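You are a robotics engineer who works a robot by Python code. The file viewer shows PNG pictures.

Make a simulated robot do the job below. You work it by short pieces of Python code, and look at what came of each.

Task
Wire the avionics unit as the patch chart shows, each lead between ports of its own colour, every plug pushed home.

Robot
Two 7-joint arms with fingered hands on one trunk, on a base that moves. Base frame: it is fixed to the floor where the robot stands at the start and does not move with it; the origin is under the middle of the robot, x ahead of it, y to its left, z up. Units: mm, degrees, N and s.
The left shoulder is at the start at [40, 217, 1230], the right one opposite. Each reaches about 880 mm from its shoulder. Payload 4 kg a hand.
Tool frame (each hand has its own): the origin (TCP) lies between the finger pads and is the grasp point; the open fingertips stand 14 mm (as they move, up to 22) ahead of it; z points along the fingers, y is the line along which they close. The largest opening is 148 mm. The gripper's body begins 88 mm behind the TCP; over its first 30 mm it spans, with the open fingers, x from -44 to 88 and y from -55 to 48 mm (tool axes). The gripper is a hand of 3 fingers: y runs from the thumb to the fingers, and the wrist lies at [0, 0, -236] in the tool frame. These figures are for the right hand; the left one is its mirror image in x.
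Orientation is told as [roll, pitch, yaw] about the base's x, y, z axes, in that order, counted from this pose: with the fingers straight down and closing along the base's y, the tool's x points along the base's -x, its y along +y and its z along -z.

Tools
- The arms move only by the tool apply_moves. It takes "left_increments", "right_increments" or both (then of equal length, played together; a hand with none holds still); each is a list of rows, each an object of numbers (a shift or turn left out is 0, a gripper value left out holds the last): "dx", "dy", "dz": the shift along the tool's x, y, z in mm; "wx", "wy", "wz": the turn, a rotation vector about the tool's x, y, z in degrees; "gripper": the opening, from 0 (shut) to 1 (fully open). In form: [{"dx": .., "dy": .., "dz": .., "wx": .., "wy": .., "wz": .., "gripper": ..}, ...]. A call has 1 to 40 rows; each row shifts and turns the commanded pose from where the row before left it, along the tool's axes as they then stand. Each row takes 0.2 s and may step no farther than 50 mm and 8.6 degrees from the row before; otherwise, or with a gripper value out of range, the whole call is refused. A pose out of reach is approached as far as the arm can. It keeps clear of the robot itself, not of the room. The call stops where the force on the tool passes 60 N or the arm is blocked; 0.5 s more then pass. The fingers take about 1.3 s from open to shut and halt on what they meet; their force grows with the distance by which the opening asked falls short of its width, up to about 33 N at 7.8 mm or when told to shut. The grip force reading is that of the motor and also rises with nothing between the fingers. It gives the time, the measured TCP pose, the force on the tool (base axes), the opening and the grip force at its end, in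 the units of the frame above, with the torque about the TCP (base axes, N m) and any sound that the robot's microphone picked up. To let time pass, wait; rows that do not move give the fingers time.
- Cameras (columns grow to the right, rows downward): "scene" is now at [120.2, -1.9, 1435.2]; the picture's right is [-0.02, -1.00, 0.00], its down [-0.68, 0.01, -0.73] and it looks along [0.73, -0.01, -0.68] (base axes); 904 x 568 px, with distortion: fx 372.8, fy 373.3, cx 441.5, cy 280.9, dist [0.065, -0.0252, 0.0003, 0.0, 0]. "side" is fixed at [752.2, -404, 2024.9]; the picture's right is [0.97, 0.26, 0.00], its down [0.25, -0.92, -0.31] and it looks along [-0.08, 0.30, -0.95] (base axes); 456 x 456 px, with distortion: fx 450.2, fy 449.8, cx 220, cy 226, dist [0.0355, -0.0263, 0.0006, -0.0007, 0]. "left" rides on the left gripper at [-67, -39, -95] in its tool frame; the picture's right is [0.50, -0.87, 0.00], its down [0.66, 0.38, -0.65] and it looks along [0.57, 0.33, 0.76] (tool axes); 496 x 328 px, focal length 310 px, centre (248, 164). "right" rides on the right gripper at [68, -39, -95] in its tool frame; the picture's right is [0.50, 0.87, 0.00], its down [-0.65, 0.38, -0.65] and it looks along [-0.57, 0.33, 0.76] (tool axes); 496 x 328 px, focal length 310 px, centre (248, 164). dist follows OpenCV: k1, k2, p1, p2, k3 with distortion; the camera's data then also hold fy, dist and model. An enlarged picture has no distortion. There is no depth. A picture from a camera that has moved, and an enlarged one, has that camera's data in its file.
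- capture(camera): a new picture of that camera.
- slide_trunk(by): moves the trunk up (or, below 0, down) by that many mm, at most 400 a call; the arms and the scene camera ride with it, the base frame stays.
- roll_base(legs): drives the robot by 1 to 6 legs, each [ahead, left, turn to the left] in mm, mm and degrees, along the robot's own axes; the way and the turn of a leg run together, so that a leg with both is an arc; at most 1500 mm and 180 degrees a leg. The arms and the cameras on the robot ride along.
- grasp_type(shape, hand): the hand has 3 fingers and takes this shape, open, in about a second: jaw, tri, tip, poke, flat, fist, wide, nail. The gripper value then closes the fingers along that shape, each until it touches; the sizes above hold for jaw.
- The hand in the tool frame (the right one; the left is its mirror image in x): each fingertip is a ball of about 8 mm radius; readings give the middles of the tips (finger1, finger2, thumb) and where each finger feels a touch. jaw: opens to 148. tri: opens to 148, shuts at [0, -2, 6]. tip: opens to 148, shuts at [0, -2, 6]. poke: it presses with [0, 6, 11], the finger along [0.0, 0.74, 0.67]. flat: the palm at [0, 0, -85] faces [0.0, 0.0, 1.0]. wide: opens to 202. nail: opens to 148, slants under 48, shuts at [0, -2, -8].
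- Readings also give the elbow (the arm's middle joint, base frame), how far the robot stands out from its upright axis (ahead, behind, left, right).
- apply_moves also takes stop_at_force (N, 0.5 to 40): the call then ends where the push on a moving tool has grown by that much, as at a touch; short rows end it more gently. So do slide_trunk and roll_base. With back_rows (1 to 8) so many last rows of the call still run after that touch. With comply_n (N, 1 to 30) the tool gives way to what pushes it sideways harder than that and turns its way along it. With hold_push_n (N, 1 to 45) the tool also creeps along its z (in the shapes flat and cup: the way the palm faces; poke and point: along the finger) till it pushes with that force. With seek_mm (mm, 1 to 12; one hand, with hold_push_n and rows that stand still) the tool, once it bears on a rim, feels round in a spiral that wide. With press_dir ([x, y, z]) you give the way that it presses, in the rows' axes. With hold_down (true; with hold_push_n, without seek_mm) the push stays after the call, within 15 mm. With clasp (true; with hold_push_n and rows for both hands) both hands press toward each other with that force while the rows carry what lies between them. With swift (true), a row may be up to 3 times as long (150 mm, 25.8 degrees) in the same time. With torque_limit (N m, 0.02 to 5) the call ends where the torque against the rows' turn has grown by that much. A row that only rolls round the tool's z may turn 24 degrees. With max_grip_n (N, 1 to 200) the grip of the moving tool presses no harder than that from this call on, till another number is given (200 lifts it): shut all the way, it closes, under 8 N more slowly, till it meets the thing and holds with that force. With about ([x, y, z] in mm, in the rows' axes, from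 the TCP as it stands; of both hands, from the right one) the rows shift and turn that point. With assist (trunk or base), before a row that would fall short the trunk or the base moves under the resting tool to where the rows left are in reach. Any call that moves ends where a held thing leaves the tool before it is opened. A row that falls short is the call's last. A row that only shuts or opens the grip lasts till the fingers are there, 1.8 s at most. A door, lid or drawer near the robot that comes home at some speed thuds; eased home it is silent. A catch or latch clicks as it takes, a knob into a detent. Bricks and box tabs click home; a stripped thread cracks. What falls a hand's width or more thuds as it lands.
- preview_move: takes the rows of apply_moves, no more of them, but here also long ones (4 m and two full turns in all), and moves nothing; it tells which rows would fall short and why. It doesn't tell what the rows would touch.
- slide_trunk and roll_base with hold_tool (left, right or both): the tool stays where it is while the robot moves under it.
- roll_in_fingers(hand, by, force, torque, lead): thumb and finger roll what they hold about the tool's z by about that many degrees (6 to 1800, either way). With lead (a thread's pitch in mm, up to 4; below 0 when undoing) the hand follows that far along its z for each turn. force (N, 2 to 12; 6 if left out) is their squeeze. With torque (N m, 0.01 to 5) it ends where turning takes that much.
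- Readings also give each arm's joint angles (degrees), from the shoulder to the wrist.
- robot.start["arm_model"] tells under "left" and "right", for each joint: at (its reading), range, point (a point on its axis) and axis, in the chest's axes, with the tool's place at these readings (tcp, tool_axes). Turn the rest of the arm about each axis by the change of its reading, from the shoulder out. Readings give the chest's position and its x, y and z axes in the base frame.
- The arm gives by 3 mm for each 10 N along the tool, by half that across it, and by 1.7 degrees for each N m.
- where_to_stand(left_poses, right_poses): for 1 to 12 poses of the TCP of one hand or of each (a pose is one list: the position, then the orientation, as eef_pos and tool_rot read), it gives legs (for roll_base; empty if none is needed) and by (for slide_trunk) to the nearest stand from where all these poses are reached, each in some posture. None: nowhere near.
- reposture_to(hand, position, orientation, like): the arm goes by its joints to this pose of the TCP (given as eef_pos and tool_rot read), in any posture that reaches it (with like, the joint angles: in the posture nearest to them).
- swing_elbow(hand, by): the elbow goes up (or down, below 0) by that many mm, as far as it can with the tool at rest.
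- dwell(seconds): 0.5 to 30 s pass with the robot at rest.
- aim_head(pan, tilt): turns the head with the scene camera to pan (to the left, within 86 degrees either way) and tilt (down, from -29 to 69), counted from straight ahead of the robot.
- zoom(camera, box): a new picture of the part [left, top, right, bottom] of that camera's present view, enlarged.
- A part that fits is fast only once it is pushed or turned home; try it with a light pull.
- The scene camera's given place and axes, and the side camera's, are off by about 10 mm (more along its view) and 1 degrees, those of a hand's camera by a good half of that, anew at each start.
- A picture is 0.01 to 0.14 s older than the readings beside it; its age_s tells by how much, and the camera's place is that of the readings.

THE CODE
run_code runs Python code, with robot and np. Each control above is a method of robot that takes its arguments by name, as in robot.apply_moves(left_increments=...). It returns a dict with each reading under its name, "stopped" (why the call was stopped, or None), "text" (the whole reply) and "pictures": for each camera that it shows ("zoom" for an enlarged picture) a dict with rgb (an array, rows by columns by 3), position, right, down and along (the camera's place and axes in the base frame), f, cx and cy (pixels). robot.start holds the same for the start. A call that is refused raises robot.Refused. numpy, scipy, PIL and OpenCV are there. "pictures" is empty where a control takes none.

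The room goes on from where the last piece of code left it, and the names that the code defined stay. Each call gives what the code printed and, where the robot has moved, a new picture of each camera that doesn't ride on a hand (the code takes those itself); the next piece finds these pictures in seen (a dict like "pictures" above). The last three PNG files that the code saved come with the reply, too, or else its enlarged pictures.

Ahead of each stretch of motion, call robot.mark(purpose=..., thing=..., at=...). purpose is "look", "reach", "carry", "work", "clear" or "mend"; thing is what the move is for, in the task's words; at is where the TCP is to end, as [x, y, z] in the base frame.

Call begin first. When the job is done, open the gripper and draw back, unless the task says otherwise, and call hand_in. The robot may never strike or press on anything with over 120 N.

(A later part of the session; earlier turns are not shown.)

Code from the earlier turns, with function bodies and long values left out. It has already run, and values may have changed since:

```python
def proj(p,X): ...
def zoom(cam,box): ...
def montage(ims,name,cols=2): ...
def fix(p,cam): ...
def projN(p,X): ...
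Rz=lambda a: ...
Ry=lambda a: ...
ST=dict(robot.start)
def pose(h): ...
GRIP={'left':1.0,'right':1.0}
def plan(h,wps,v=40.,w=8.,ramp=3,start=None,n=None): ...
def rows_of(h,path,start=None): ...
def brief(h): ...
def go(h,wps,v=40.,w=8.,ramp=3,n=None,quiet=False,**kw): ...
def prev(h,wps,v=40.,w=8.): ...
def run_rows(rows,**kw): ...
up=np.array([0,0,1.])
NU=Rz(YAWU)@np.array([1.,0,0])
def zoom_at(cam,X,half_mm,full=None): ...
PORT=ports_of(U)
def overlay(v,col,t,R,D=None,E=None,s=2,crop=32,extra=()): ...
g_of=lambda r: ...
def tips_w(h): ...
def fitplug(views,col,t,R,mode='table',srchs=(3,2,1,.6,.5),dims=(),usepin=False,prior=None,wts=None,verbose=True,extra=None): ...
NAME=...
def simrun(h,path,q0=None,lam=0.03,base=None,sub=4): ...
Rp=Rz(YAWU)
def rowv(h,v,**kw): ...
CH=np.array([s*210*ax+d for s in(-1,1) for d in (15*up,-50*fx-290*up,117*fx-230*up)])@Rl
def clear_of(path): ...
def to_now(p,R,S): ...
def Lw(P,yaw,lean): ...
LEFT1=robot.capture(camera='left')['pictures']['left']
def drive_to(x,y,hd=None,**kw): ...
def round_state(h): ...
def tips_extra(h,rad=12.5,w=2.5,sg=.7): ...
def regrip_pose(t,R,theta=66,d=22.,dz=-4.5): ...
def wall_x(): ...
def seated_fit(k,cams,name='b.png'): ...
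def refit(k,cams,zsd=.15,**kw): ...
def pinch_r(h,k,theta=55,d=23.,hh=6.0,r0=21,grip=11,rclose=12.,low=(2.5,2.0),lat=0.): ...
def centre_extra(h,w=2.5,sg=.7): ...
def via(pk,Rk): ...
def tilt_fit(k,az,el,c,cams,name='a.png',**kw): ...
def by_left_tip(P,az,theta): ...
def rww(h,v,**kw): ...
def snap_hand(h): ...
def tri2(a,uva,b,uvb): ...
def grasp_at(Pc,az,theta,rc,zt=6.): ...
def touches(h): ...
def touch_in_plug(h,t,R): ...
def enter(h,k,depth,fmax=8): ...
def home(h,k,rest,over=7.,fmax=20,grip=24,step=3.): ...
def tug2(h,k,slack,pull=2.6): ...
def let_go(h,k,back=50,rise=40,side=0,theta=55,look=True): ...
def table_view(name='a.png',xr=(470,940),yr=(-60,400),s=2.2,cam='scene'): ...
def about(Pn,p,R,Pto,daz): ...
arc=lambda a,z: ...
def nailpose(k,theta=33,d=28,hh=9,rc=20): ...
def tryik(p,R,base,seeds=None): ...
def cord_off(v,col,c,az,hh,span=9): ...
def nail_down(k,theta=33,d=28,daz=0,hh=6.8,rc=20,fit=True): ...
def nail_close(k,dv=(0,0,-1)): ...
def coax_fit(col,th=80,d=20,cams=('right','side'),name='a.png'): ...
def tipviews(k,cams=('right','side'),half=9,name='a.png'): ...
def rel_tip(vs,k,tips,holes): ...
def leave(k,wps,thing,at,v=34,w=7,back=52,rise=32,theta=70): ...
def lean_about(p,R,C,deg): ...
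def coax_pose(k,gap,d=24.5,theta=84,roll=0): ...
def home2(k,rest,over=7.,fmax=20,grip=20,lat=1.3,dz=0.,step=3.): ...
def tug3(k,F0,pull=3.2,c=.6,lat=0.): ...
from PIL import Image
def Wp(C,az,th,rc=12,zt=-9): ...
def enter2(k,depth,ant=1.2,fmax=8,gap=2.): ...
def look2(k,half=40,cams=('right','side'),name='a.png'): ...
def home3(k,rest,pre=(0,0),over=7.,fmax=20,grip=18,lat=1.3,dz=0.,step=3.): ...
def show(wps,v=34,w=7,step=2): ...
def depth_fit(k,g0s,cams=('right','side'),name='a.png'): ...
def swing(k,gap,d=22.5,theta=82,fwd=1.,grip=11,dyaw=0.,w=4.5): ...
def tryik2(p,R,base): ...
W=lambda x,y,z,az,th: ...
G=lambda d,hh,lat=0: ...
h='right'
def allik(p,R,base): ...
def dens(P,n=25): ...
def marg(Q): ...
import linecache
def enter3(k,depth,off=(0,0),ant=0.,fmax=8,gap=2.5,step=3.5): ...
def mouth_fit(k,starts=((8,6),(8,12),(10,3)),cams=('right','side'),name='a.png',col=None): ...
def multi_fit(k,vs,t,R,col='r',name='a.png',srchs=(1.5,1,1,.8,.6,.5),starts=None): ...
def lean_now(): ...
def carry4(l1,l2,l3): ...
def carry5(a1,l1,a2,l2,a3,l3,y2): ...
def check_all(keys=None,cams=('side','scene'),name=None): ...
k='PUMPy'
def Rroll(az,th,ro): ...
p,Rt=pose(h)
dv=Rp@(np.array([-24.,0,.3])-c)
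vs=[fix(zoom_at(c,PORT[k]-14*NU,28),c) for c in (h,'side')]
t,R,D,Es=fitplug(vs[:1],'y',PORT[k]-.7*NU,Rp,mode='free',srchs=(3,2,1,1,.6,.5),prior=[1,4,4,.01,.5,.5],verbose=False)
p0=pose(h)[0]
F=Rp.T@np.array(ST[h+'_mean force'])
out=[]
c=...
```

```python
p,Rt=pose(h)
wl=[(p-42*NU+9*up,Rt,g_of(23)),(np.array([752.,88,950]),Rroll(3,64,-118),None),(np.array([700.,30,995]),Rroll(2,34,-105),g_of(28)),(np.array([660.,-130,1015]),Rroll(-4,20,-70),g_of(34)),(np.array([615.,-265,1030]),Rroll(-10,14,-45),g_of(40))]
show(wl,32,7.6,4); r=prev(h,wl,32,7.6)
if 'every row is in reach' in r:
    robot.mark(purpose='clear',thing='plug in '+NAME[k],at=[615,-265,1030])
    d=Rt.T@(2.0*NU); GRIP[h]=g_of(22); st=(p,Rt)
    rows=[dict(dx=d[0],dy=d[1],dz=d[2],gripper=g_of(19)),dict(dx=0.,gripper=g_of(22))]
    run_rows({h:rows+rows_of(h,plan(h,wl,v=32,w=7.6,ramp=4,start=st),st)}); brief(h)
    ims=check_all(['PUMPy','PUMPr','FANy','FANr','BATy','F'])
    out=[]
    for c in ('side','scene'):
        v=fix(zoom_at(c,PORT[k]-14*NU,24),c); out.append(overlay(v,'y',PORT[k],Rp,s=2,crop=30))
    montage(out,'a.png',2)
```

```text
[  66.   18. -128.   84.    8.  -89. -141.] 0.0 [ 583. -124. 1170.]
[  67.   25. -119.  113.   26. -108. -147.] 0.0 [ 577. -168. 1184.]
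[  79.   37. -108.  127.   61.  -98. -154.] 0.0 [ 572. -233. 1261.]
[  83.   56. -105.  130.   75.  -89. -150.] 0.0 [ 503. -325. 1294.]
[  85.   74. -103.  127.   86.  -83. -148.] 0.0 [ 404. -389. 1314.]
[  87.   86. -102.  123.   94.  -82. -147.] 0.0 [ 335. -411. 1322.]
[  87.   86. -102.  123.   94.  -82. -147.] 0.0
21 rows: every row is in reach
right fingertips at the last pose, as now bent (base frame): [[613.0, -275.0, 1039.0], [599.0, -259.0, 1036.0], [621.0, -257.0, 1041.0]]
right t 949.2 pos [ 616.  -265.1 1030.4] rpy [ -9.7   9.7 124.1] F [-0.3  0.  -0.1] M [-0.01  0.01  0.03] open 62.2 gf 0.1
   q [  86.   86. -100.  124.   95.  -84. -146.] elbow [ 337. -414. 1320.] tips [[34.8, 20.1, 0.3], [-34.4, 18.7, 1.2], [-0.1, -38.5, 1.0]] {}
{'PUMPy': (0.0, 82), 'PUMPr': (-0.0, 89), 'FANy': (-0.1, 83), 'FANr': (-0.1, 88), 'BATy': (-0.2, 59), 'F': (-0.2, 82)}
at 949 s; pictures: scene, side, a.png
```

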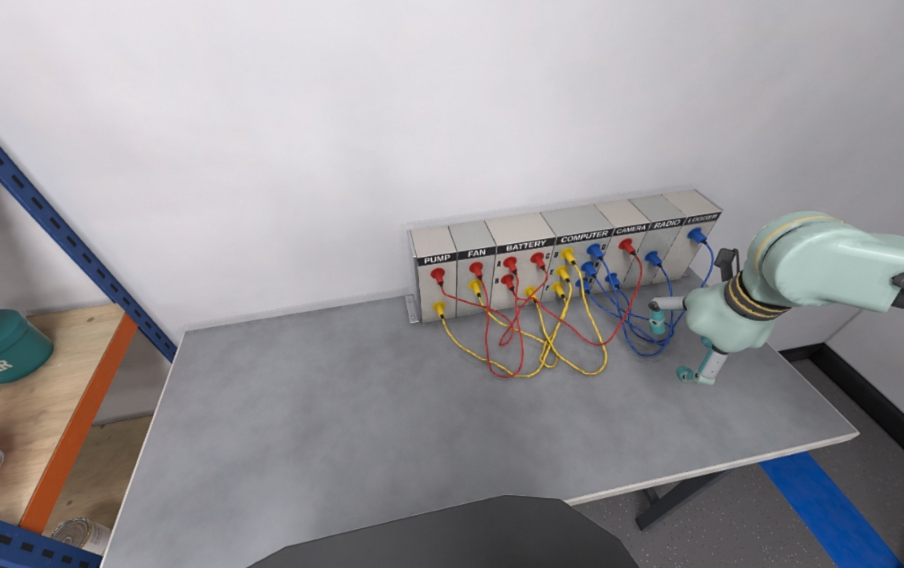

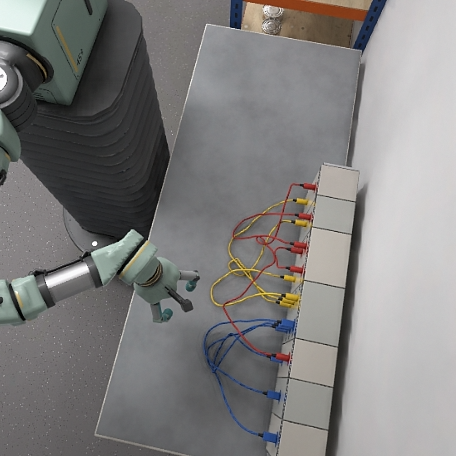

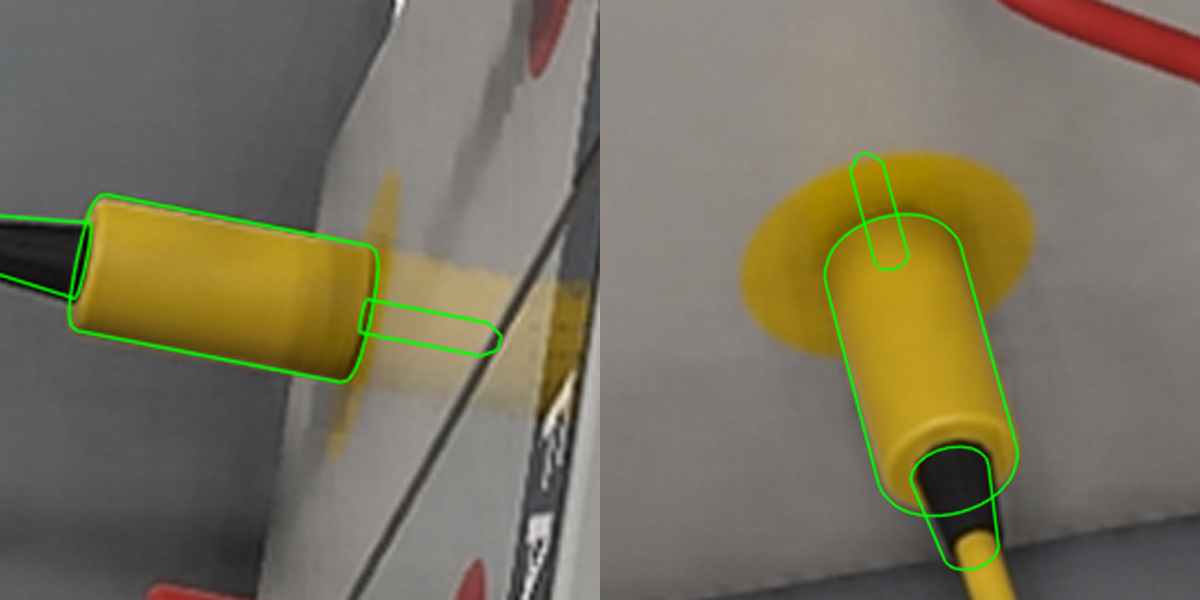

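```python
from PIL import ImageDraw
def chart_overlay(cam,C,name='a.png',s=2,pic=None):
    pic=pic or robot.capture(camera=cam)['pictures'][cam]; pf=fix(pic,cam) if cam!='left' else pic
    im=Image.fromarray(pic['rgb']); im=im.resize((im.width*s,im.height*s),Image.LANCZOS); d=ImageDraw.Draw(im)
    for i,j in [(0,3),(1,4),(2,5),(0,1),(3,4),(1,2),(4,5)]:
        P=C[i]+np.linspace(0,1,60)[:,None]*(C[j]-C[i]); P=P[(P-pf['position'])@np.array(pf['along'])>20]
        uv=[tuple((np.array(proj(pf,x))+.5)*s) for x in P]
        if len(uv)>1: d.line(uv,fill=(255,0,0),width=1)
    im.save(name); return pic
pl,Rl_=pose('left'); Cw=pl+CH@Rl_.T; print(Cw.round()); print(ST['left_fingertips'],ST['left_touch'],ST['left_finger_force'],ST['left_mean force'],ST['left_moment'])
picL=chart_overlay('left',Cw)
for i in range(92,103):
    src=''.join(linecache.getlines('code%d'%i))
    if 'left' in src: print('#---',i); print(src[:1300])
```

```text
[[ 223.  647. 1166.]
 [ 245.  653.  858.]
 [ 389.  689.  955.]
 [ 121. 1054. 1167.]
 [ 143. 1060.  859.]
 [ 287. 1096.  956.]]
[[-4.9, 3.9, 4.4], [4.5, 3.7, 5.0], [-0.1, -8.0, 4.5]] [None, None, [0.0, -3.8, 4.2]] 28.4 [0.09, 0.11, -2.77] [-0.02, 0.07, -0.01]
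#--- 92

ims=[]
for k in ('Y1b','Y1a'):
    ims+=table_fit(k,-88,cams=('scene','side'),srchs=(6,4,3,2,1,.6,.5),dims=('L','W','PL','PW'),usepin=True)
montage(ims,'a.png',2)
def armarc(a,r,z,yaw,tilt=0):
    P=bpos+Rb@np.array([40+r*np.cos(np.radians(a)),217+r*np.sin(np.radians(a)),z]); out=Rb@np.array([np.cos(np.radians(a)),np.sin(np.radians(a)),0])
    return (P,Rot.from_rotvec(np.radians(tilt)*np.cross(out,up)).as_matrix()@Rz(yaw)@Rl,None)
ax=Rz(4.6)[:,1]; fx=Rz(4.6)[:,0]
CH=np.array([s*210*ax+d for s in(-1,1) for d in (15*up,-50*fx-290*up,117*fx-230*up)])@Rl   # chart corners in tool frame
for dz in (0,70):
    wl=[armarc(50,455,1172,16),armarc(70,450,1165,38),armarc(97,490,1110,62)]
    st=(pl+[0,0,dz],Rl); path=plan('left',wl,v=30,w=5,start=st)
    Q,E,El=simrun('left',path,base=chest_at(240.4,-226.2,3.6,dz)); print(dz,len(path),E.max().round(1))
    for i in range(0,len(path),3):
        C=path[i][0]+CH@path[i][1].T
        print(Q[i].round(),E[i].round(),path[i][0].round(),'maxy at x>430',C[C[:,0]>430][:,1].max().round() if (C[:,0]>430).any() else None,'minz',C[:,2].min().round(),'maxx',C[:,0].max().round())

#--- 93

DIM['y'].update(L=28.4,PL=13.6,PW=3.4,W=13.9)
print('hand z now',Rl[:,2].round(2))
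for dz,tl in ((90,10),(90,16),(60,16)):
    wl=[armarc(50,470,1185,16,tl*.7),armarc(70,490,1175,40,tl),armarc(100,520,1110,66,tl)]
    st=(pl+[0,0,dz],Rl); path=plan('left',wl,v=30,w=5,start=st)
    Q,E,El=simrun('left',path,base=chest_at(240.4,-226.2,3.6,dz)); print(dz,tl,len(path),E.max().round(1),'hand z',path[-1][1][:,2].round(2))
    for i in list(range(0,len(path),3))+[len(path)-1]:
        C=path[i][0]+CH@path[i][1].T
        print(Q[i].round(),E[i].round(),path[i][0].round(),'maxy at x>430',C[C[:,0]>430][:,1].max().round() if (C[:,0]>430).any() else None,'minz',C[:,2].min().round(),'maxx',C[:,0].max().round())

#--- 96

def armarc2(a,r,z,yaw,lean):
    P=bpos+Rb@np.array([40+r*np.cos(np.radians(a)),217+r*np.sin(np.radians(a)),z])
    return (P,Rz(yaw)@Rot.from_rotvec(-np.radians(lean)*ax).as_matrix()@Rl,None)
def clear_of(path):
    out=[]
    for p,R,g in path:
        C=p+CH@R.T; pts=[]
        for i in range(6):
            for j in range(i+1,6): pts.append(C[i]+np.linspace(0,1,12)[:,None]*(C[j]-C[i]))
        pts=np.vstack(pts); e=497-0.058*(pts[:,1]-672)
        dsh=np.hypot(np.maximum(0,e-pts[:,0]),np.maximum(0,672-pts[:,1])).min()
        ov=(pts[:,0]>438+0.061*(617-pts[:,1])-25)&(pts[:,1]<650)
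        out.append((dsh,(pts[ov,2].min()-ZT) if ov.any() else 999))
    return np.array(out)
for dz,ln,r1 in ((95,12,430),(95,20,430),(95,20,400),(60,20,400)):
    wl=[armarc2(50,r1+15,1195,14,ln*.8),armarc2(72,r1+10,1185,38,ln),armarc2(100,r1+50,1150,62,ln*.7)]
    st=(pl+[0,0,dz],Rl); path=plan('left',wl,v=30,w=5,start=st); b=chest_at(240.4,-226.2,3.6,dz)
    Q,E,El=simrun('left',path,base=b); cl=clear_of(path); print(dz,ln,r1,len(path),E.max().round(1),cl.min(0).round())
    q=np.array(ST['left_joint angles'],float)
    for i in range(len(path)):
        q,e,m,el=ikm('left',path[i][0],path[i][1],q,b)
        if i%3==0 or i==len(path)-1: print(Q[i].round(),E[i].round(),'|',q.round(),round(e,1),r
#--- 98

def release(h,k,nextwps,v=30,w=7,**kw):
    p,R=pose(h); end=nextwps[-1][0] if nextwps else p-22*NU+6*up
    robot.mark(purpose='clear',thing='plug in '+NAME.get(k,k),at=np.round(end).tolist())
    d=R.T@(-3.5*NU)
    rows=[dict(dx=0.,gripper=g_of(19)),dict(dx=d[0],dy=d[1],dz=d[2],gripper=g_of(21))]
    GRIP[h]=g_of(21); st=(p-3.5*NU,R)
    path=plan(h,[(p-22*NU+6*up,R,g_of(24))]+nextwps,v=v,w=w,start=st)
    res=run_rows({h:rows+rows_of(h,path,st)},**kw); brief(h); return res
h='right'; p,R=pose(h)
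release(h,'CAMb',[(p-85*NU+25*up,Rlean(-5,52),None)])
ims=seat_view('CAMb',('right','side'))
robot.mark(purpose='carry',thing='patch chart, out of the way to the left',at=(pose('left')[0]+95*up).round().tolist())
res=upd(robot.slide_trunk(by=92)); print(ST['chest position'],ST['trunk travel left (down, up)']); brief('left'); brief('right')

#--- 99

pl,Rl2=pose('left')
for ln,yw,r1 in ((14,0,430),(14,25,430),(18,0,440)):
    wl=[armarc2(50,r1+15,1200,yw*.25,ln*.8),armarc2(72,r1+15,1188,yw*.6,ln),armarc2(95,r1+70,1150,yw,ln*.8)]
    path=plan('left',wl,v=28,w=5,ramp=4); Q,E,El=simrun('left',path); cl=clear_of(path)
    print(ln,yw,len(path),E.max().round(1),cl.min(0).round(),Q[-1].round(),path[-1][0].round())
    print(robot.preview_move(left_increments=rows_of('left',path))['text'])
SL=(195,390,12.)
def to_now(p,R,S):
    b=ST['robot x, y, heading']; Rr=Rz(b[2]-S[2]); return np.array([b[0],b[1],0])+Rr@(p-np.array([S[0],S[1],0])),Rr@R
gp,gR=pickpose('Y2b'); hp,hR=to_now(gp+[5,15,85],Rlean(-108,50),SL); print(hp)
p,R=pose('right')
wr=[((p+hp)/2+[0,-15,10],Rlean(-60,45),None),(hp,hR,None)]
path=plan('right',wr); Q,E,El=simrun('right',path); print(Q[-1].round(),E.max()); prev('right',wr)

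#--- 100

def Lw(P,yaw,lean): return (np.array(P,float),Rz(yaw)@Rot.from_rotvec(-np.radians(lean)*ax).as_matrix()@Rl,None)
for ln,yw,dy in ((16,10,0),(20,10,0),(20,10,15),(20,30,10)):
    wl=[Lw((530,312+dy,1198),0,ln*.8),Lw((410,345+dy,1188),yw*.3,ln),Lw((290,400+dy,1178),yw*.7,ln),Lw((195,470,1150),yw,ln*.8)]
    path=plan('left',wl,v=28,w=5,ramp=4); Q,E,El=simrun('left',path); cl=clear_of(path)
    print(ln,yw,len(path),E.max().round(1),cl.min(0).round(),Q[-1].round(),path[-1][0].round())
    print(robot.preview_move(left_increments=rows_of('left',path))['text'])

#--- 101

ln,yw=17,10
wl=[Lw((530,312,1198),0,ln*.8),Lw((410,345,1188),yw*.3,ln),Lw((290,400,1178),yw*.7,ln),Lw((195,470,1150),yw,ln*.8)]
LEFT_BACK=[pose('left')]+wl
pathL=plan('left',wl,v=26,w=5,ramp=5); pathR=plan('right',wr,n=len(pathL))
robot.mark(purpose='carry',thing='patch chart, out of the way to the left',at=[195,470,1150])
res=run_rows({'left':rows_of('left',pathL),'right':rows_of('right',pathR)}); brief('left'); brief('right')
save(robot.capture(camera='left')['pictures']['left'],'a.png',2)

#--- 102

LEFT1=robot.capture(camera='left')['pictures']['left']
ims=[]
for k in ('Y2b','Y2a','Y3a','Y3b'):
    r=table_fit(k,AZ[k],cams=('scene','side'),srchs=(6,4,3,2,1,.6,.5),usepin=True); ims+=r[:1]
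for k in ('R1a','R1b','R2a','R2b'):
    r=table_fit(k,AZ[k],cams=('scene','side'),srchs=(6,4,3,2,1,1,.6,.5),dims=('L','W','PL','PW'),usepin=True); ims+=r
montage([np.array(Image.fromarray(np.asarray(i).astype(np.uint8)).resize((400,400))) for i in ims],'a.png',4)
at 949 s; pictures: a.png
```

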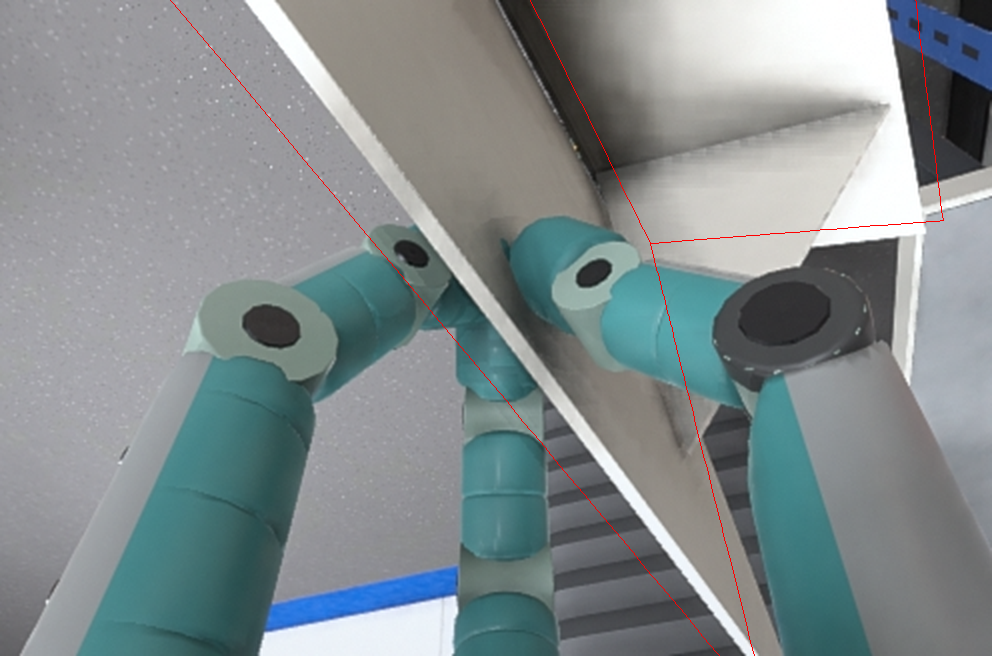

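```python
montage([np.asarray(LEFT1['rgb']),np.asarray(picL['rgb'])],'a.png',2)
im=Image.open('a.png'); im.resize((int(im.width*1.7),int(im.height*1.7)),Image.LANCZOS).save('a.png')
sp=robot.start['pictures']; print(list(sp))
Image.fromarray(sp['side']['rgb']).resize((1000,1000),Image.LANCZOS).save('b.png'); Image.fromarray(sp['scene']['rgb']).save('c.png')
```

```text
['scene', 'right', 'left', 'side']
at 949 s; pictures: a.png, b.png, c.png
```

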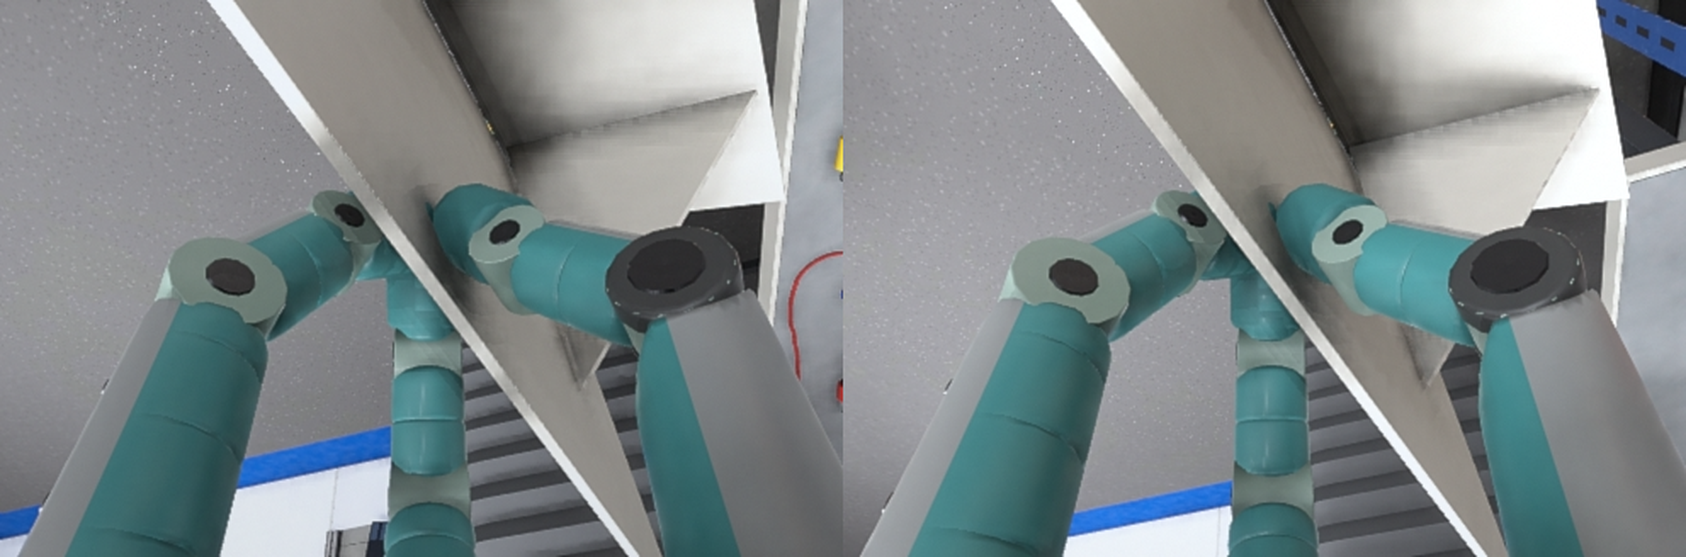

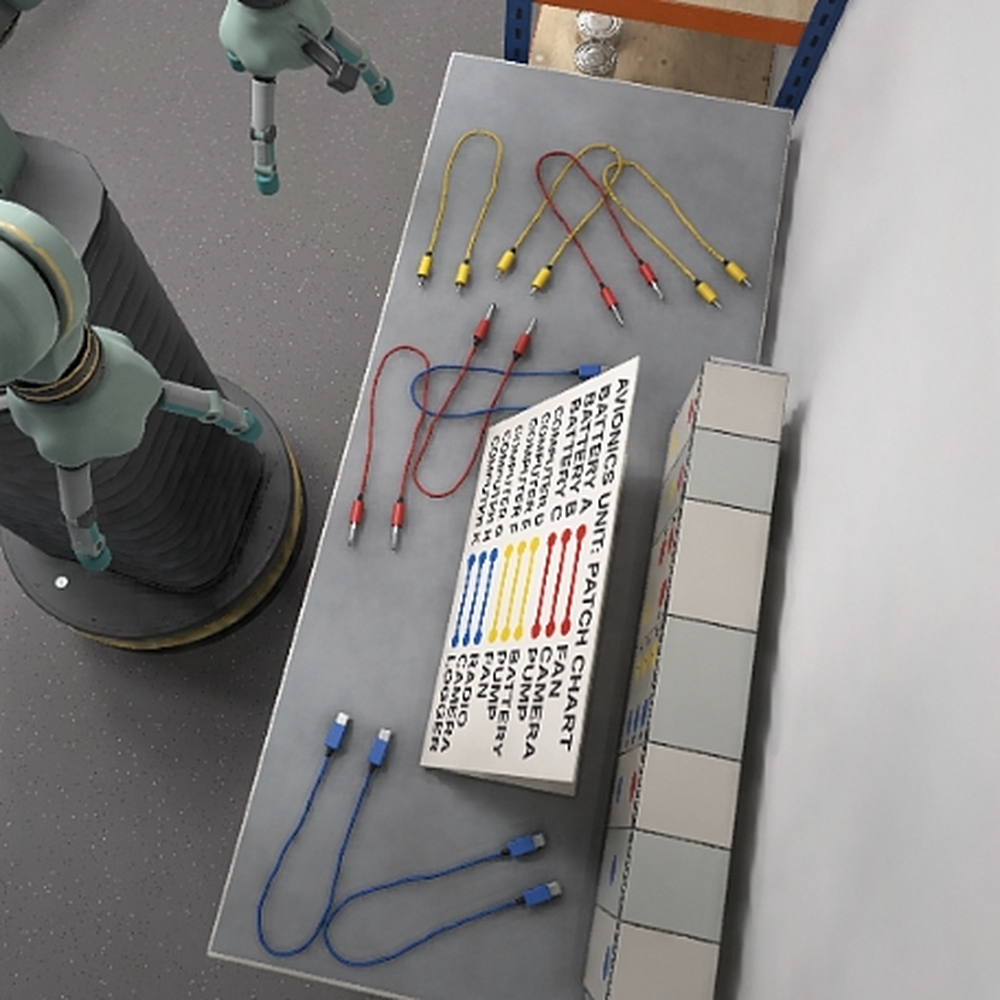

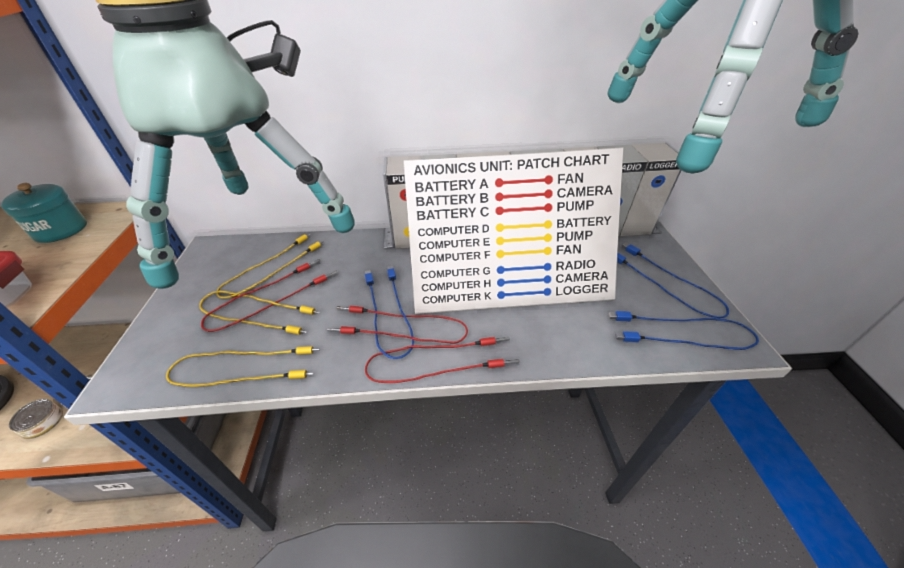

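```python
def big(cam,C,half,w=800):
    z=zoom_at(cam,np.array(C,float),half); im=Image.fromarray(z['rgb']); 
    if cam=='scene': im=im.crop(((im.width-im.height)//2,0,(im.width+im.height)//2,im.height))
    return np.asarray(im.resize((w,w),Image.LANCZOS))
montage([big('scene',(770,-165,885),85),big('side',(780,-160,885),85)],'a.png',2)
montage([big('scene',(785,-350,890),130),big('side',(790,-360,890),135)],'b.png',2)
```

```text
at 949 s; pictures: a.png, b.png
```

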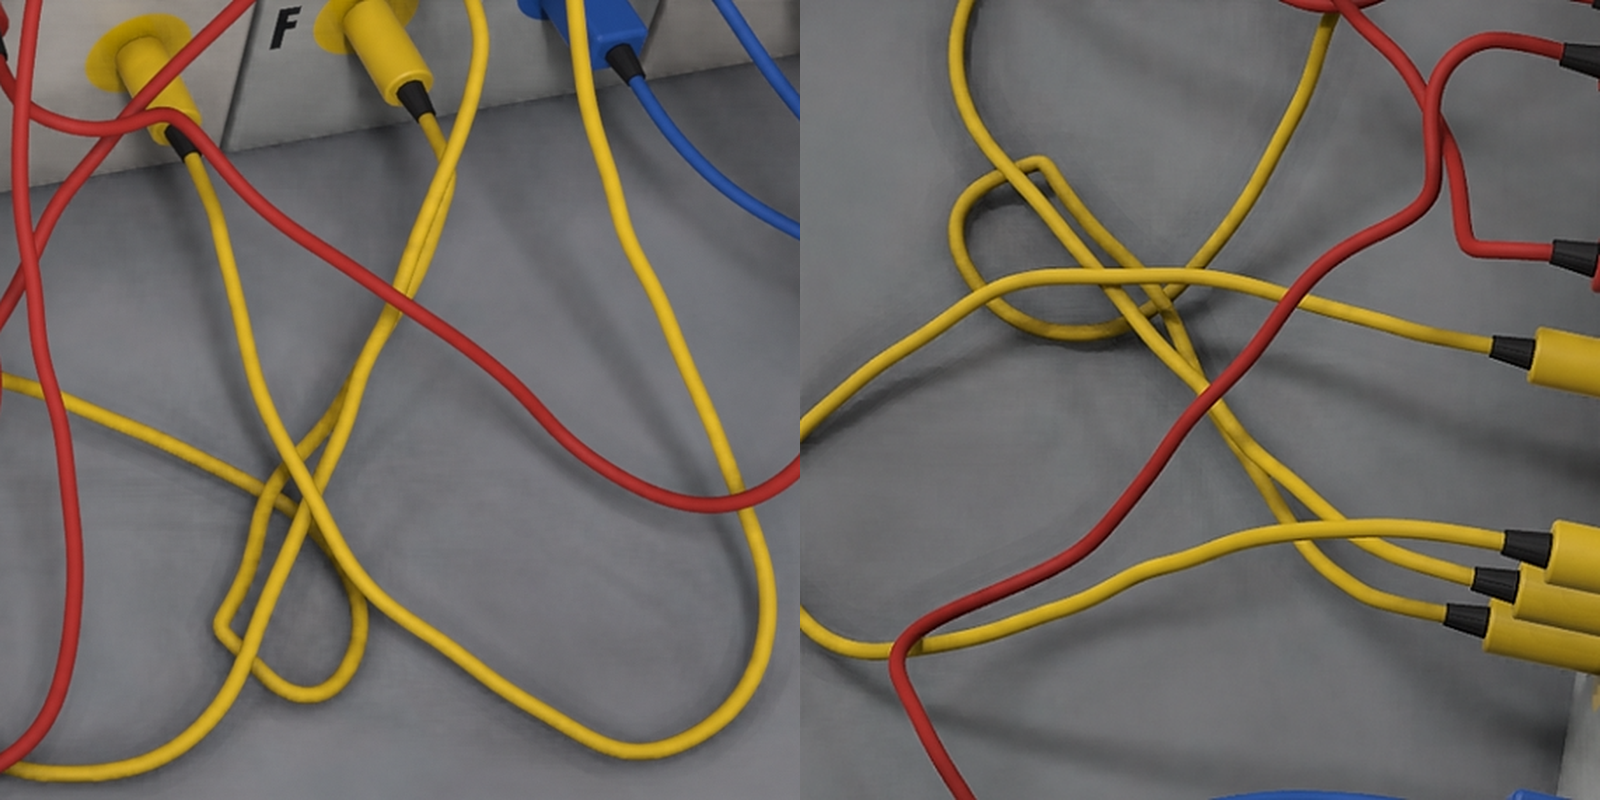

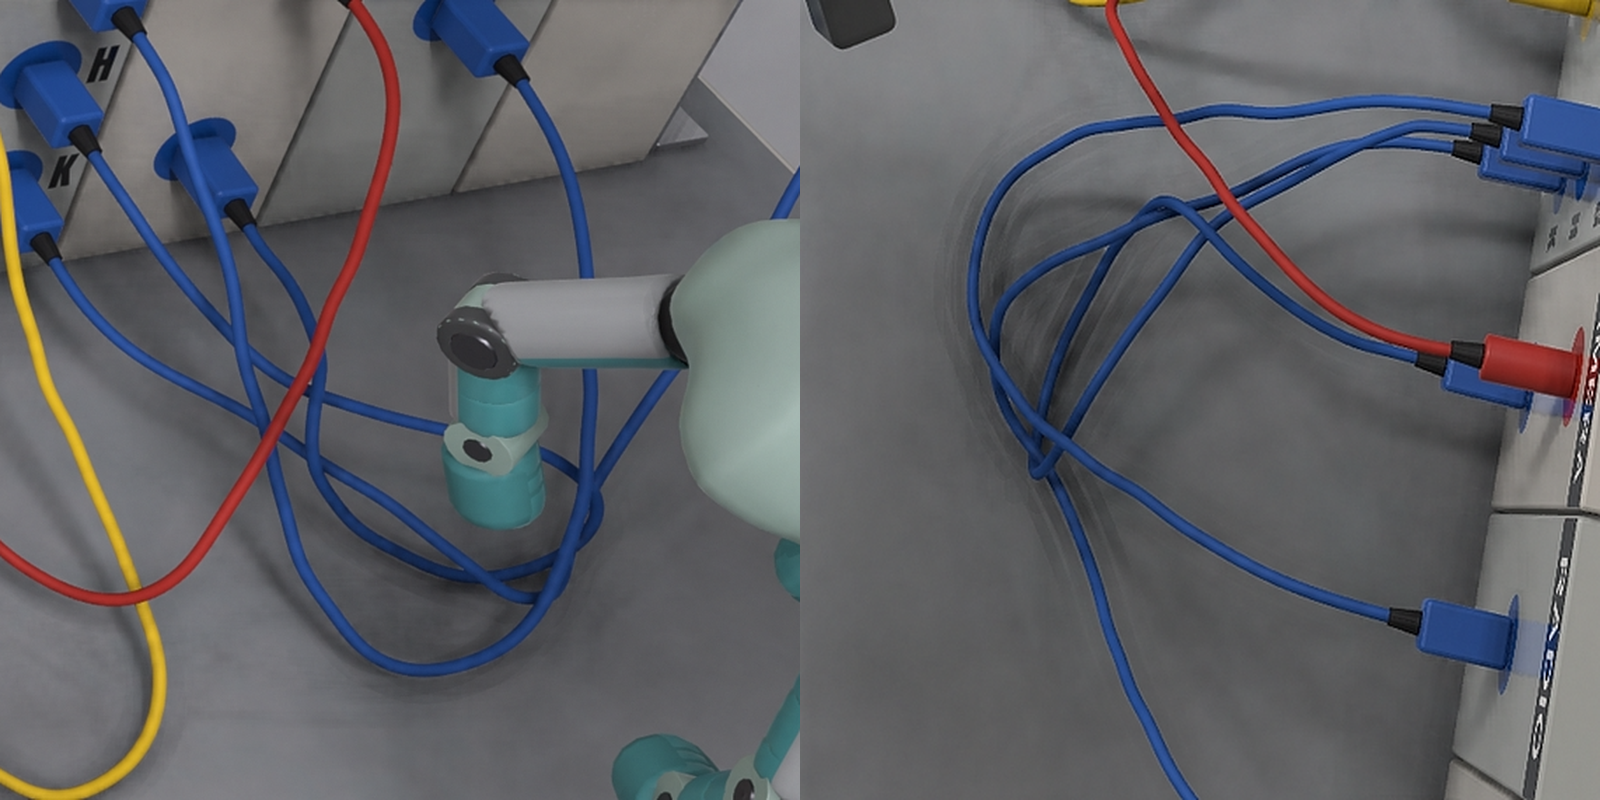

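```python
b=ST['robot x, y, heading']; pl,Rl_=pose('left'); end=np.array([238,-226,0])+Rz(3.6-b[2])@(pl-[b[0],b[1],0])
robot.mark(purpose='carry',thing='patch chart, back to its place',at=end.round().tolist())
drive_to(238,-226,3.6); brief('left'); brief('right')
pl,Rl_=pose('left'); print((pl+CH@Rl_.T).round())
```

```text
base [239.4, -232.6, 3.1] None []
left t 952.4 pos [ 195.   461.5 1152.4] rpy [ -1.6  -0.2 104.5] F [-0.4 -0.4 -2.4] M [-0.01  0.07 -0.02] open 3.5 gf 27.7
   q [  90.  136.  -78.   95. -131.  124.  -72.] elbow [   9.  248. 1334.] tips [[-4.9, 3.9, 4.4], [4.5, 3.7, 5.0], [-0.1, -8.0, 4.5]] {'left_touch': [None, None, [0.6, -4.0, 4.2]]}
right t 952.4 pos [ 643.4 -652.6 1029.7] rpy [ -9.7   9.6 124.5] F [-0.5 -0.7  0.5] M [ 0.01 -0.03  0.04] open 62.2 gf 0.1
   q [  86.   86. -100.  124.   95.  -84. -146.] elbow [ 367. -803. 1321.] tips [[34.8, 20.1, 0.3], [-34.4, 18.7, 1.2], [-0.1, -38.5, 1.0]] {}
[[ 244.  257. 1166.]
 [ 265.  264.  858.]
 [ 409.  300.  955.]
 [ 139.  664. 1168.]
 [ 161.  671.  860.]
 [ 305.  707.  957.]]
at 952 s; pictures: scene, side
```

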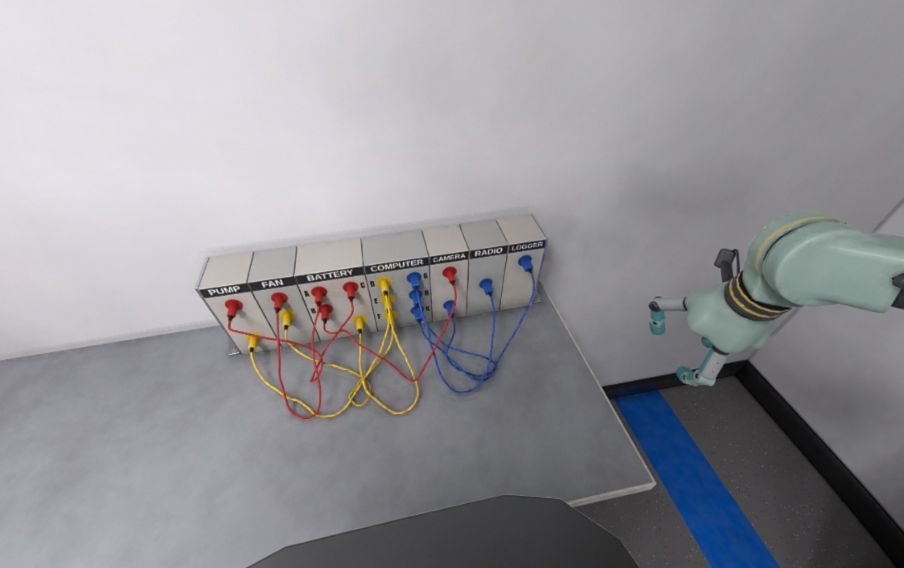

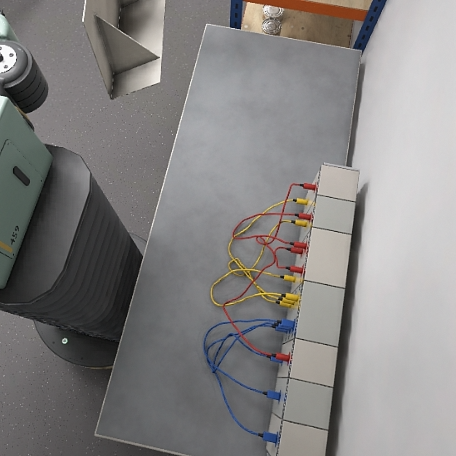

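```python
zs=zoom('side',[70,0,180,110]); zsf=fix(zs,'side')
im=Image.fromarray(zs['rgb']); print(im.size); im=im.resize((im.width*2,im.height*2),Image.LANCZOS); d=ImageDraw.Draw(im)
Cw=pl+CH@Rl_.T
for i,j in [(0,3),(1,4),(2,5),(0,1),(3,4),(1,2),(4,5)]:
    d.line([tuple((projN(zsf,Cw[x])+.5)*2) for x in (i,j)],fill=(255,0,0))
im.save('a.png')
```

```text
(456, 456)
at 952 s; pictures: a.png
```

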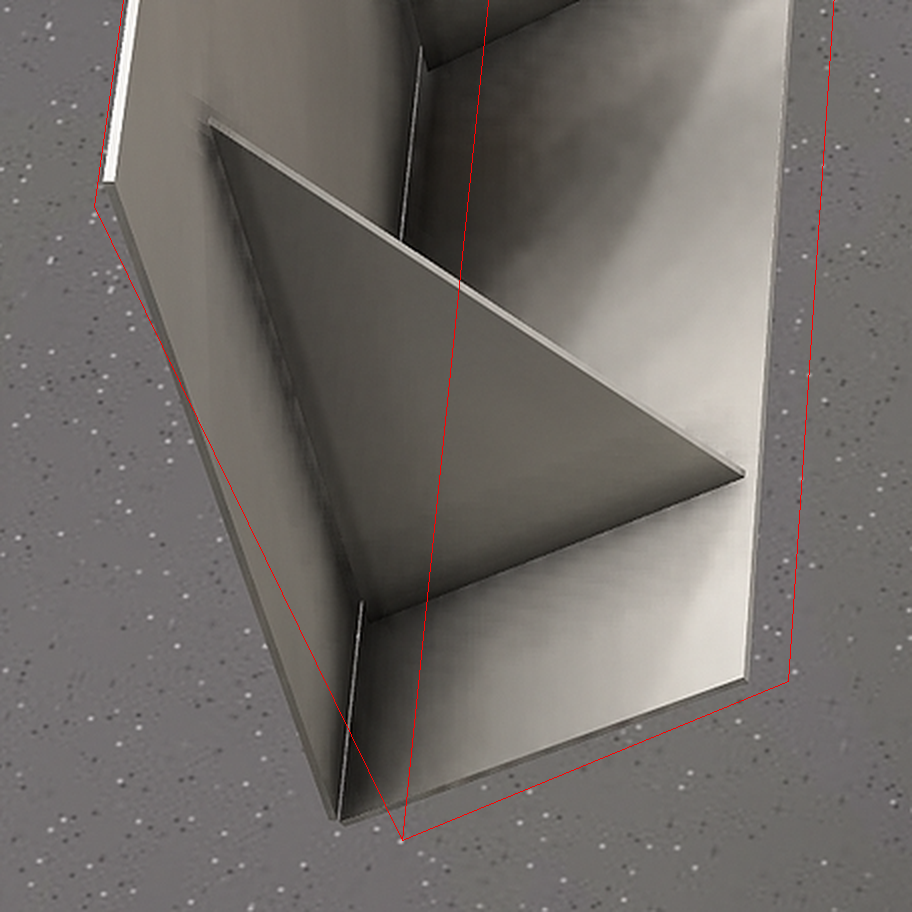

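```python
hL='left'
CM=np.array([[152.5,-209.5,266],[0,-209.5,0],[177,-209.5,0],[152.5,209.5,266],[0,209.5,0],[177,209.5,0]]); PIN=np.array([139.3,2.8,251.6])
def phi_of(lean_hand):
    f=21.
    for _ in range(60): f=.5*f+.5*(32.7+lean_hand+30*np.sin(np.radians(21-f)))
    return f
def chart_at(p,R):
    yaw=np.degrees(np.arctan2(-R[1,0],-R[0,0]))+90; fx_=Rz(yaw)[:,0]; ln=np.degrees(np.arctan2(R[:,2]@fx_,-R[2,2])); f=phi_of(ln)
    return p+(CM-PIN)@(Rz(yaw)@Ry(-f)).T,f
print(chart_at(pl,Rl_)[0].round(),chart_at(pl,Rl_)[1])
wl=[Lw((290,396,1178),7,17),Lw((410,340,1188),3,17),Lw((530,290,1196),0,12),Lw((596,120,1190),0,-2),Lw((606,-70,1166),0,-14),Lw((606,-153,1146),0,-20)]
path=plan(hL,wl,v=26,w=5,ramp=5); Q,Er,El=simrun(hL,path); print(len(path),Er.max().round(1))
for (p_,R_,g_),q,el in list(zip(path,Q,El))[::3]+[(path[-1],Q[-1],El[-1])]:
    C,f=chart_at(p_,R_); print(p_.round(),'phi',round(f),'front R',C[1].round(),'rear R',C[2].round(),'rear L',C[5].round(),q.round())
print(robot.preview_move(left_increments=rows_of(hL,path))['text'])
```

```text
[[ 137.  666. 1171.]
 [ 148.  669.  865.]
 [  -3.  629.  947.]
 [ 242.  260. 1171.]
 [ 253.  263.  865.]
 [ 101.  224.  947.]] 27.63412629007727
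38 0.0
[ 198.  459. 1153.] phi 28 front R [152. 667. 866.] rear R [ -0. 628. 948.] rear L [104. 222. 948.] [  90.  135.  -79.   96. -131.  124.  -71.]
[ 229.  435. 1164.] phi 26 front R [192. 645. 877.] rear R [ 38. 608. 956.] rear L [136. 200. 956.] [  91.  135.  -77.  103. -131.  126.  -66.]
[ 290.  396. 1178.] phi 25 front R [265. 607. 891.] rear R [109. 575. 967.] rear L [193. 165. 967.] [  94.  130.  -74.  112. -131.  130.  -55.]
[ 358.  363. 1184.] phi 25 front R [342. 575. 897.] rear R [184. 549. 973.] rear L [252. 136. 973.] [  96.  121.  -74.  118. -132.  133.  -45.]
[ 428.  333. 1189.] phi 25 front R [419. 546. 902.] rear R [260. 526. 978.] rear L [313. 110. 978.] [  98.  110.  -75.  119. -132.  134.  -35.]
[ 500.  308. 1195.] phi 27 front R [489. 521. 907.] rear R [332. 506. 988.] rear L [370.  89. 988.] [  97.   96.  -76.  114. -134.  137.  -30.]
[ 553.  258. 1195.] phi 31 front R [528. 469. 908.] rear R [377. 456. 998.] rear L [410.  39. 998.] [  96.   83.  -76.  111. -136.  142.  -24.]
[ 582.  188. 1193.] phi 34 front R [538. 397. 907.] rear R [ 392.  385. 1007.] rear L [ 426.  -32. 1007.] [  94.   71.  -77.  111. -135.  147.  -15.]
[ 597.  113. 1190.] phi 38 front R [533. 321. 906.] rear R [ 395.  310. 1015.] rear L [ 429. -108. 1015.] [  91.   60.  -74.  110. -133.  150.   -5.]
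[ 602.   38. 1182.] phi 41 front R [523. 245. 902.] rear R [ 391.  234. 1019.] rear L [ 425. -184. 1019.] [  87.   48.  -71.  109. -131.  152.    6.]
[ 606.  -37. 1172.] phi 44 front R [512. 168. 894.] rear R [ 386.  158. 1018.] rear L [ 420. -260. 1018.] [  83.   36.  -68.  106. -131.  153.   14.]
[ 606. -110. 1157.] phi 48 front R [496.  94. 885.] rear R [ 377.   84. 1017.] rear L [ 412. -333. 1017.] [  79.   25.  -67.  100. -132.  154.   20.]
[ 606. -150. 1147.] phi 50 front R [486.  54. 878.] rear R [ 373.   44. 1014.] rear L [ 407. -373. 1014.] [  77.   19.  -67.   95. -132.  153.   22.]
[ 606. -153. 1146.] phi 50 front R [486.  50. 878.] rear R [ 372.   41. 1013.] rear L [ 407. -377. 1013.] [  77.   18.  -67.   94. -132.  153.   22.]
every row is in reach
left fingertips at the last pose, as now bent (base frame): [[599.0, -147.0, 1145.0], [600.0, -157.0, 1144.0], [609.0, -152.0, 1138.0]]
at 952 s; pictures: scene, side
```

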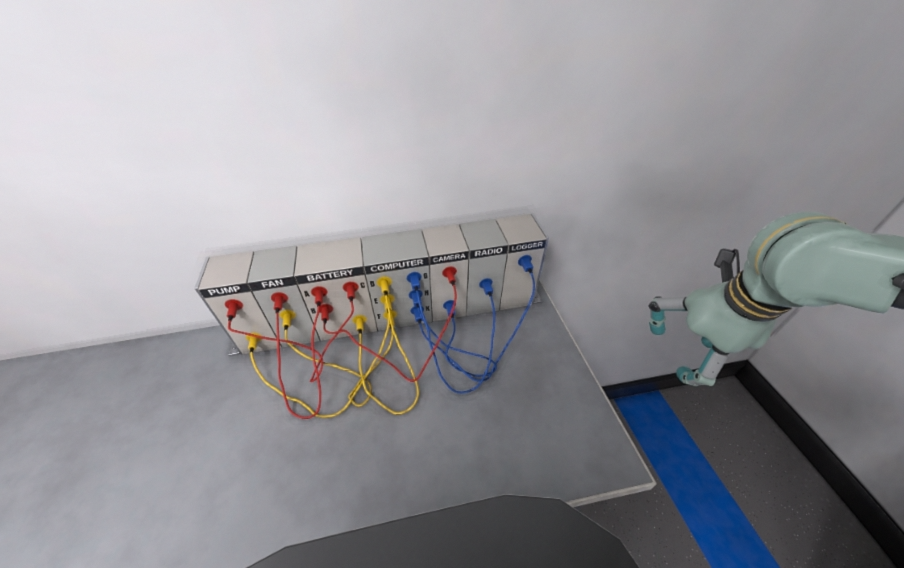

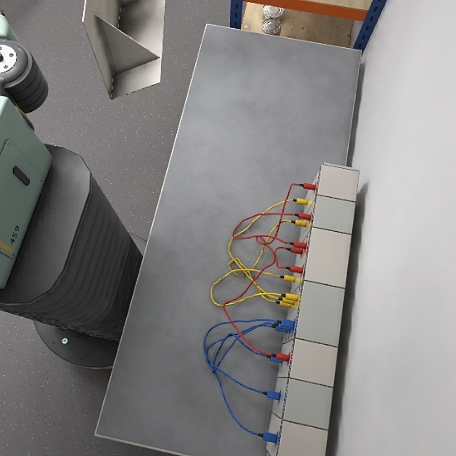

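```python
def chart_at(p,R,f=None):
    yaw=np.degrees(np.arctan2(-R[1,0],-R[0,0]))-90; fx_=Rz(yaw)[:,0]; ln=np.degrees(np.arctan2(R[:,2]@fx_,-R[2,2])); f=phi_of(ln) if f is None else f
    return p+(CM-PIN)@(Rz(yaw)@Ry(-f)).T,f
C,f=chart_at(pl,Rl_); print(C.round(),f)
print([(projN(zsf,c)*2).round().tolist() for c in C[:3]],'seen (103,181) (335,822) (748,682)')
for (p_,R_,g_),q,el in list(zip(path,Q,El))[::3]+[(path[-1],Q[-1],El[-1])]:
    C,f=chart_at(p_,R_); print(p_.round(),'phi',round(f),'front R',C[1].round(),'rear R',C[2].round(),'rear L',C[5].round(),'top R',C[0].round())
# the rest of the way: set down and slide
w6=[Lw((603,-153,1119),0,-20),Lw((634,-151,1102),0,-19),Lw((700,-146,1102),0,-15),Lw((785,-139.5,1102),0,-8)]
path2=plan(hL,w6,v=14,w=4,start=path[-1][:2]); Q2,Er2,El2=simrun(hL,path2,q0=Q[-1]); print(Er2.max().round(1)); print(Q2[::4].round(),Q2[-1].round())
```

```text
[[ 252.  257. 1171.]
 [ 252.  257.  865.]
 [ 401.  295.  953.]
 [ 147.  663. 1171.]
 [ 147.  663.  865.]
 [ 296.  701.  953.]] 29.74097743499761
[[116.0, 199.0], [355.0, 835.0], [759.0, 692.0]] seen (103,181) (335,822) (748,682)
[ 198.  459. 1153.] phi 30 front R [255. 255. 866.] rear R [403. 293. 954.] rear L [299. 699. 954.] top R [ 255.  255. 1172.]
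[ 229.  435. 1164.] phi 31 front R [288. 231. 877.] rear R [436. 267. 968.] rear L [338. 674. 968.] top R [ 283.  230. 1183.]
[ 290.  396. 1178.] phi 32 front R [348. 191. 891.] rear R [495. 221. 985.] rear L [411. 632. 985.] top R [ 337.  189. 1197.]
[ 358.  363. 1184.] phi 32 front R [408. 156. 897.] rear R [556. 180. 991.] rear L [488. 593. 991.] top R [ 396.  154. 1204.]
[ 428.  333. 1189.] phi 32 front R [469. 124. 902.] rear R [618. 143. 996.] rear L [566. 559. 996.] top R [ 458.  123. 1209.]
[ 500.  308. 1195.] phi 30 front R [525.  98. 907.] rear R [677. 112. 996.] rear L [639. 529. 996.] top R [ 523.   97. 1214.]
[ 553.  258. 1195.] phi 27 front R [560.  45. 908.] rear R [717.  58. 988.] rear L [684. 475. 988.] top R [ 576.   46. 1214.]
[ 582.  188. 1193.] phi 23 front R [569. -26. 907.] rear R [732. -13. 976.] rear L [698. 404. 976.] top R [ 606.  -23. 1212.]
[ 597.  113. 1190.] phi 19 front R [ 566. -102.  906.] rear R [732. -89. 965.] rear L [698. 329. 965.] top R [ 622.  -98. 1208.]
[ 602.   38. 1182.] phi 16 front R [ 556. -179.  902.] rear R [ 725. -165.  951.] rear L [691. 253. 951.] top R [ 629. -173. 1200.]
[ 606.  -37. 1172.] phi 13 front R [ 545. -255.  895.] rear R [ 716. -241.  935.] rear L [682. 177. 935.] top R [ 633. -248. 1189.]
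[ 606. -110. 1157.] phi 10 front R [ 529. -329.  886.] rear R [ 703. -315.  916.] rear L [669. 103. 916.] top R [ 634. -321. 1174.]
[ 606. -150. 1147.] phi 8 front R [ 520. -370.  879.] rear R [ 695. -355.  903.] rear L [661.  62. 903.] top R [ 634. -360. 1163.]
[ 606. -153. 1146.] phi 8 front R [ 519. -373.  878.] rear R [ 694. -359.  902.] rear L [660.  59. 902.] top R [ 634. -364. 1162.]
0.0
[[  77.   18.  -67.   95. -132.  153.   22.]
 [  74.   18.  -70.   91. -134.  149.   20.]
 [  78.   16.  -74.   79. -135.  147.   11.]
 [  83.   12.  -78.   66. -136.  144.    3.]
 [  86.    7.  -81.   51. -137.  140.   -6.]] [  86.    6.  -81.   47. -137.  139.   -8.]
at 952 s; pictures: none, as the robot has not moved
```

```python
wl=[Lw((290,396,1178),7,17),Lw((410,340,1188),3,17),Lw((526,290,1196),0,12),Lw((586,120,1192),0,-2),Lw((597,-70,1170),0,-14),Lw((603,-153,1146),0,-20)]
path=plan(hL,wl,v=26,w=5,ramp=5); rows=rows_of(hL,path); print(len(rows))
t_=robot.preview_move(left_increments=rows)['text']; print(t_)
if 'every row is in reach' in t_:
    robot.mark(purpose='carry',thing='patch chart, back to its place',at=[603,-153,1146])
    run_rows({hL:rows}); brief(hL)
    pl,Rl_=pose(hL); C,f=chart_at(pl,Rl_); print(f,C.round())
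    chart_overlay('side',C,'a.png',2); chart_overlay('scene',C,'b.png',1); chart_overlay('left',C,'c.png',2);
```

```text
37
every row is in reach
left fingertips at the last pose, as now bent (base frame): [[596.0, -147.0, 1145.0], [597.0, -157.0, 1145.0], [606.0, -151.0, 1138.0]]
left t 960.3 pos [ 601.6 -153.6 1146.9] rpy [31.8 -0.2 94.7] F [ 0.3 -0.4 -2.4] M [-0.02 -0.08  0.02] open 3.6 gf 28.1
   q [  81.   20.  -73.   98. -118.  141.   32.] elbow [ 609.  104. 1281.] tips [[-4.9, 3.9, 4.4], [4.5, 3.7, 5.0], [-0.1, -8.0, 4.5]] {'left_touch': [None, None, [0.8, -3.6, 5.4]]}
7.767126429579923 [[ 630. -364. 1163.]
 [ 515. -374.  879.]
 [ 690. -359.  903.]
 [ 596.   53. 1163.]
 [ 481.   44.  879.]
 [ 656.   58.  903.]]
at 960 s; pictures: scene, side, a.png, b.png, c.png
```

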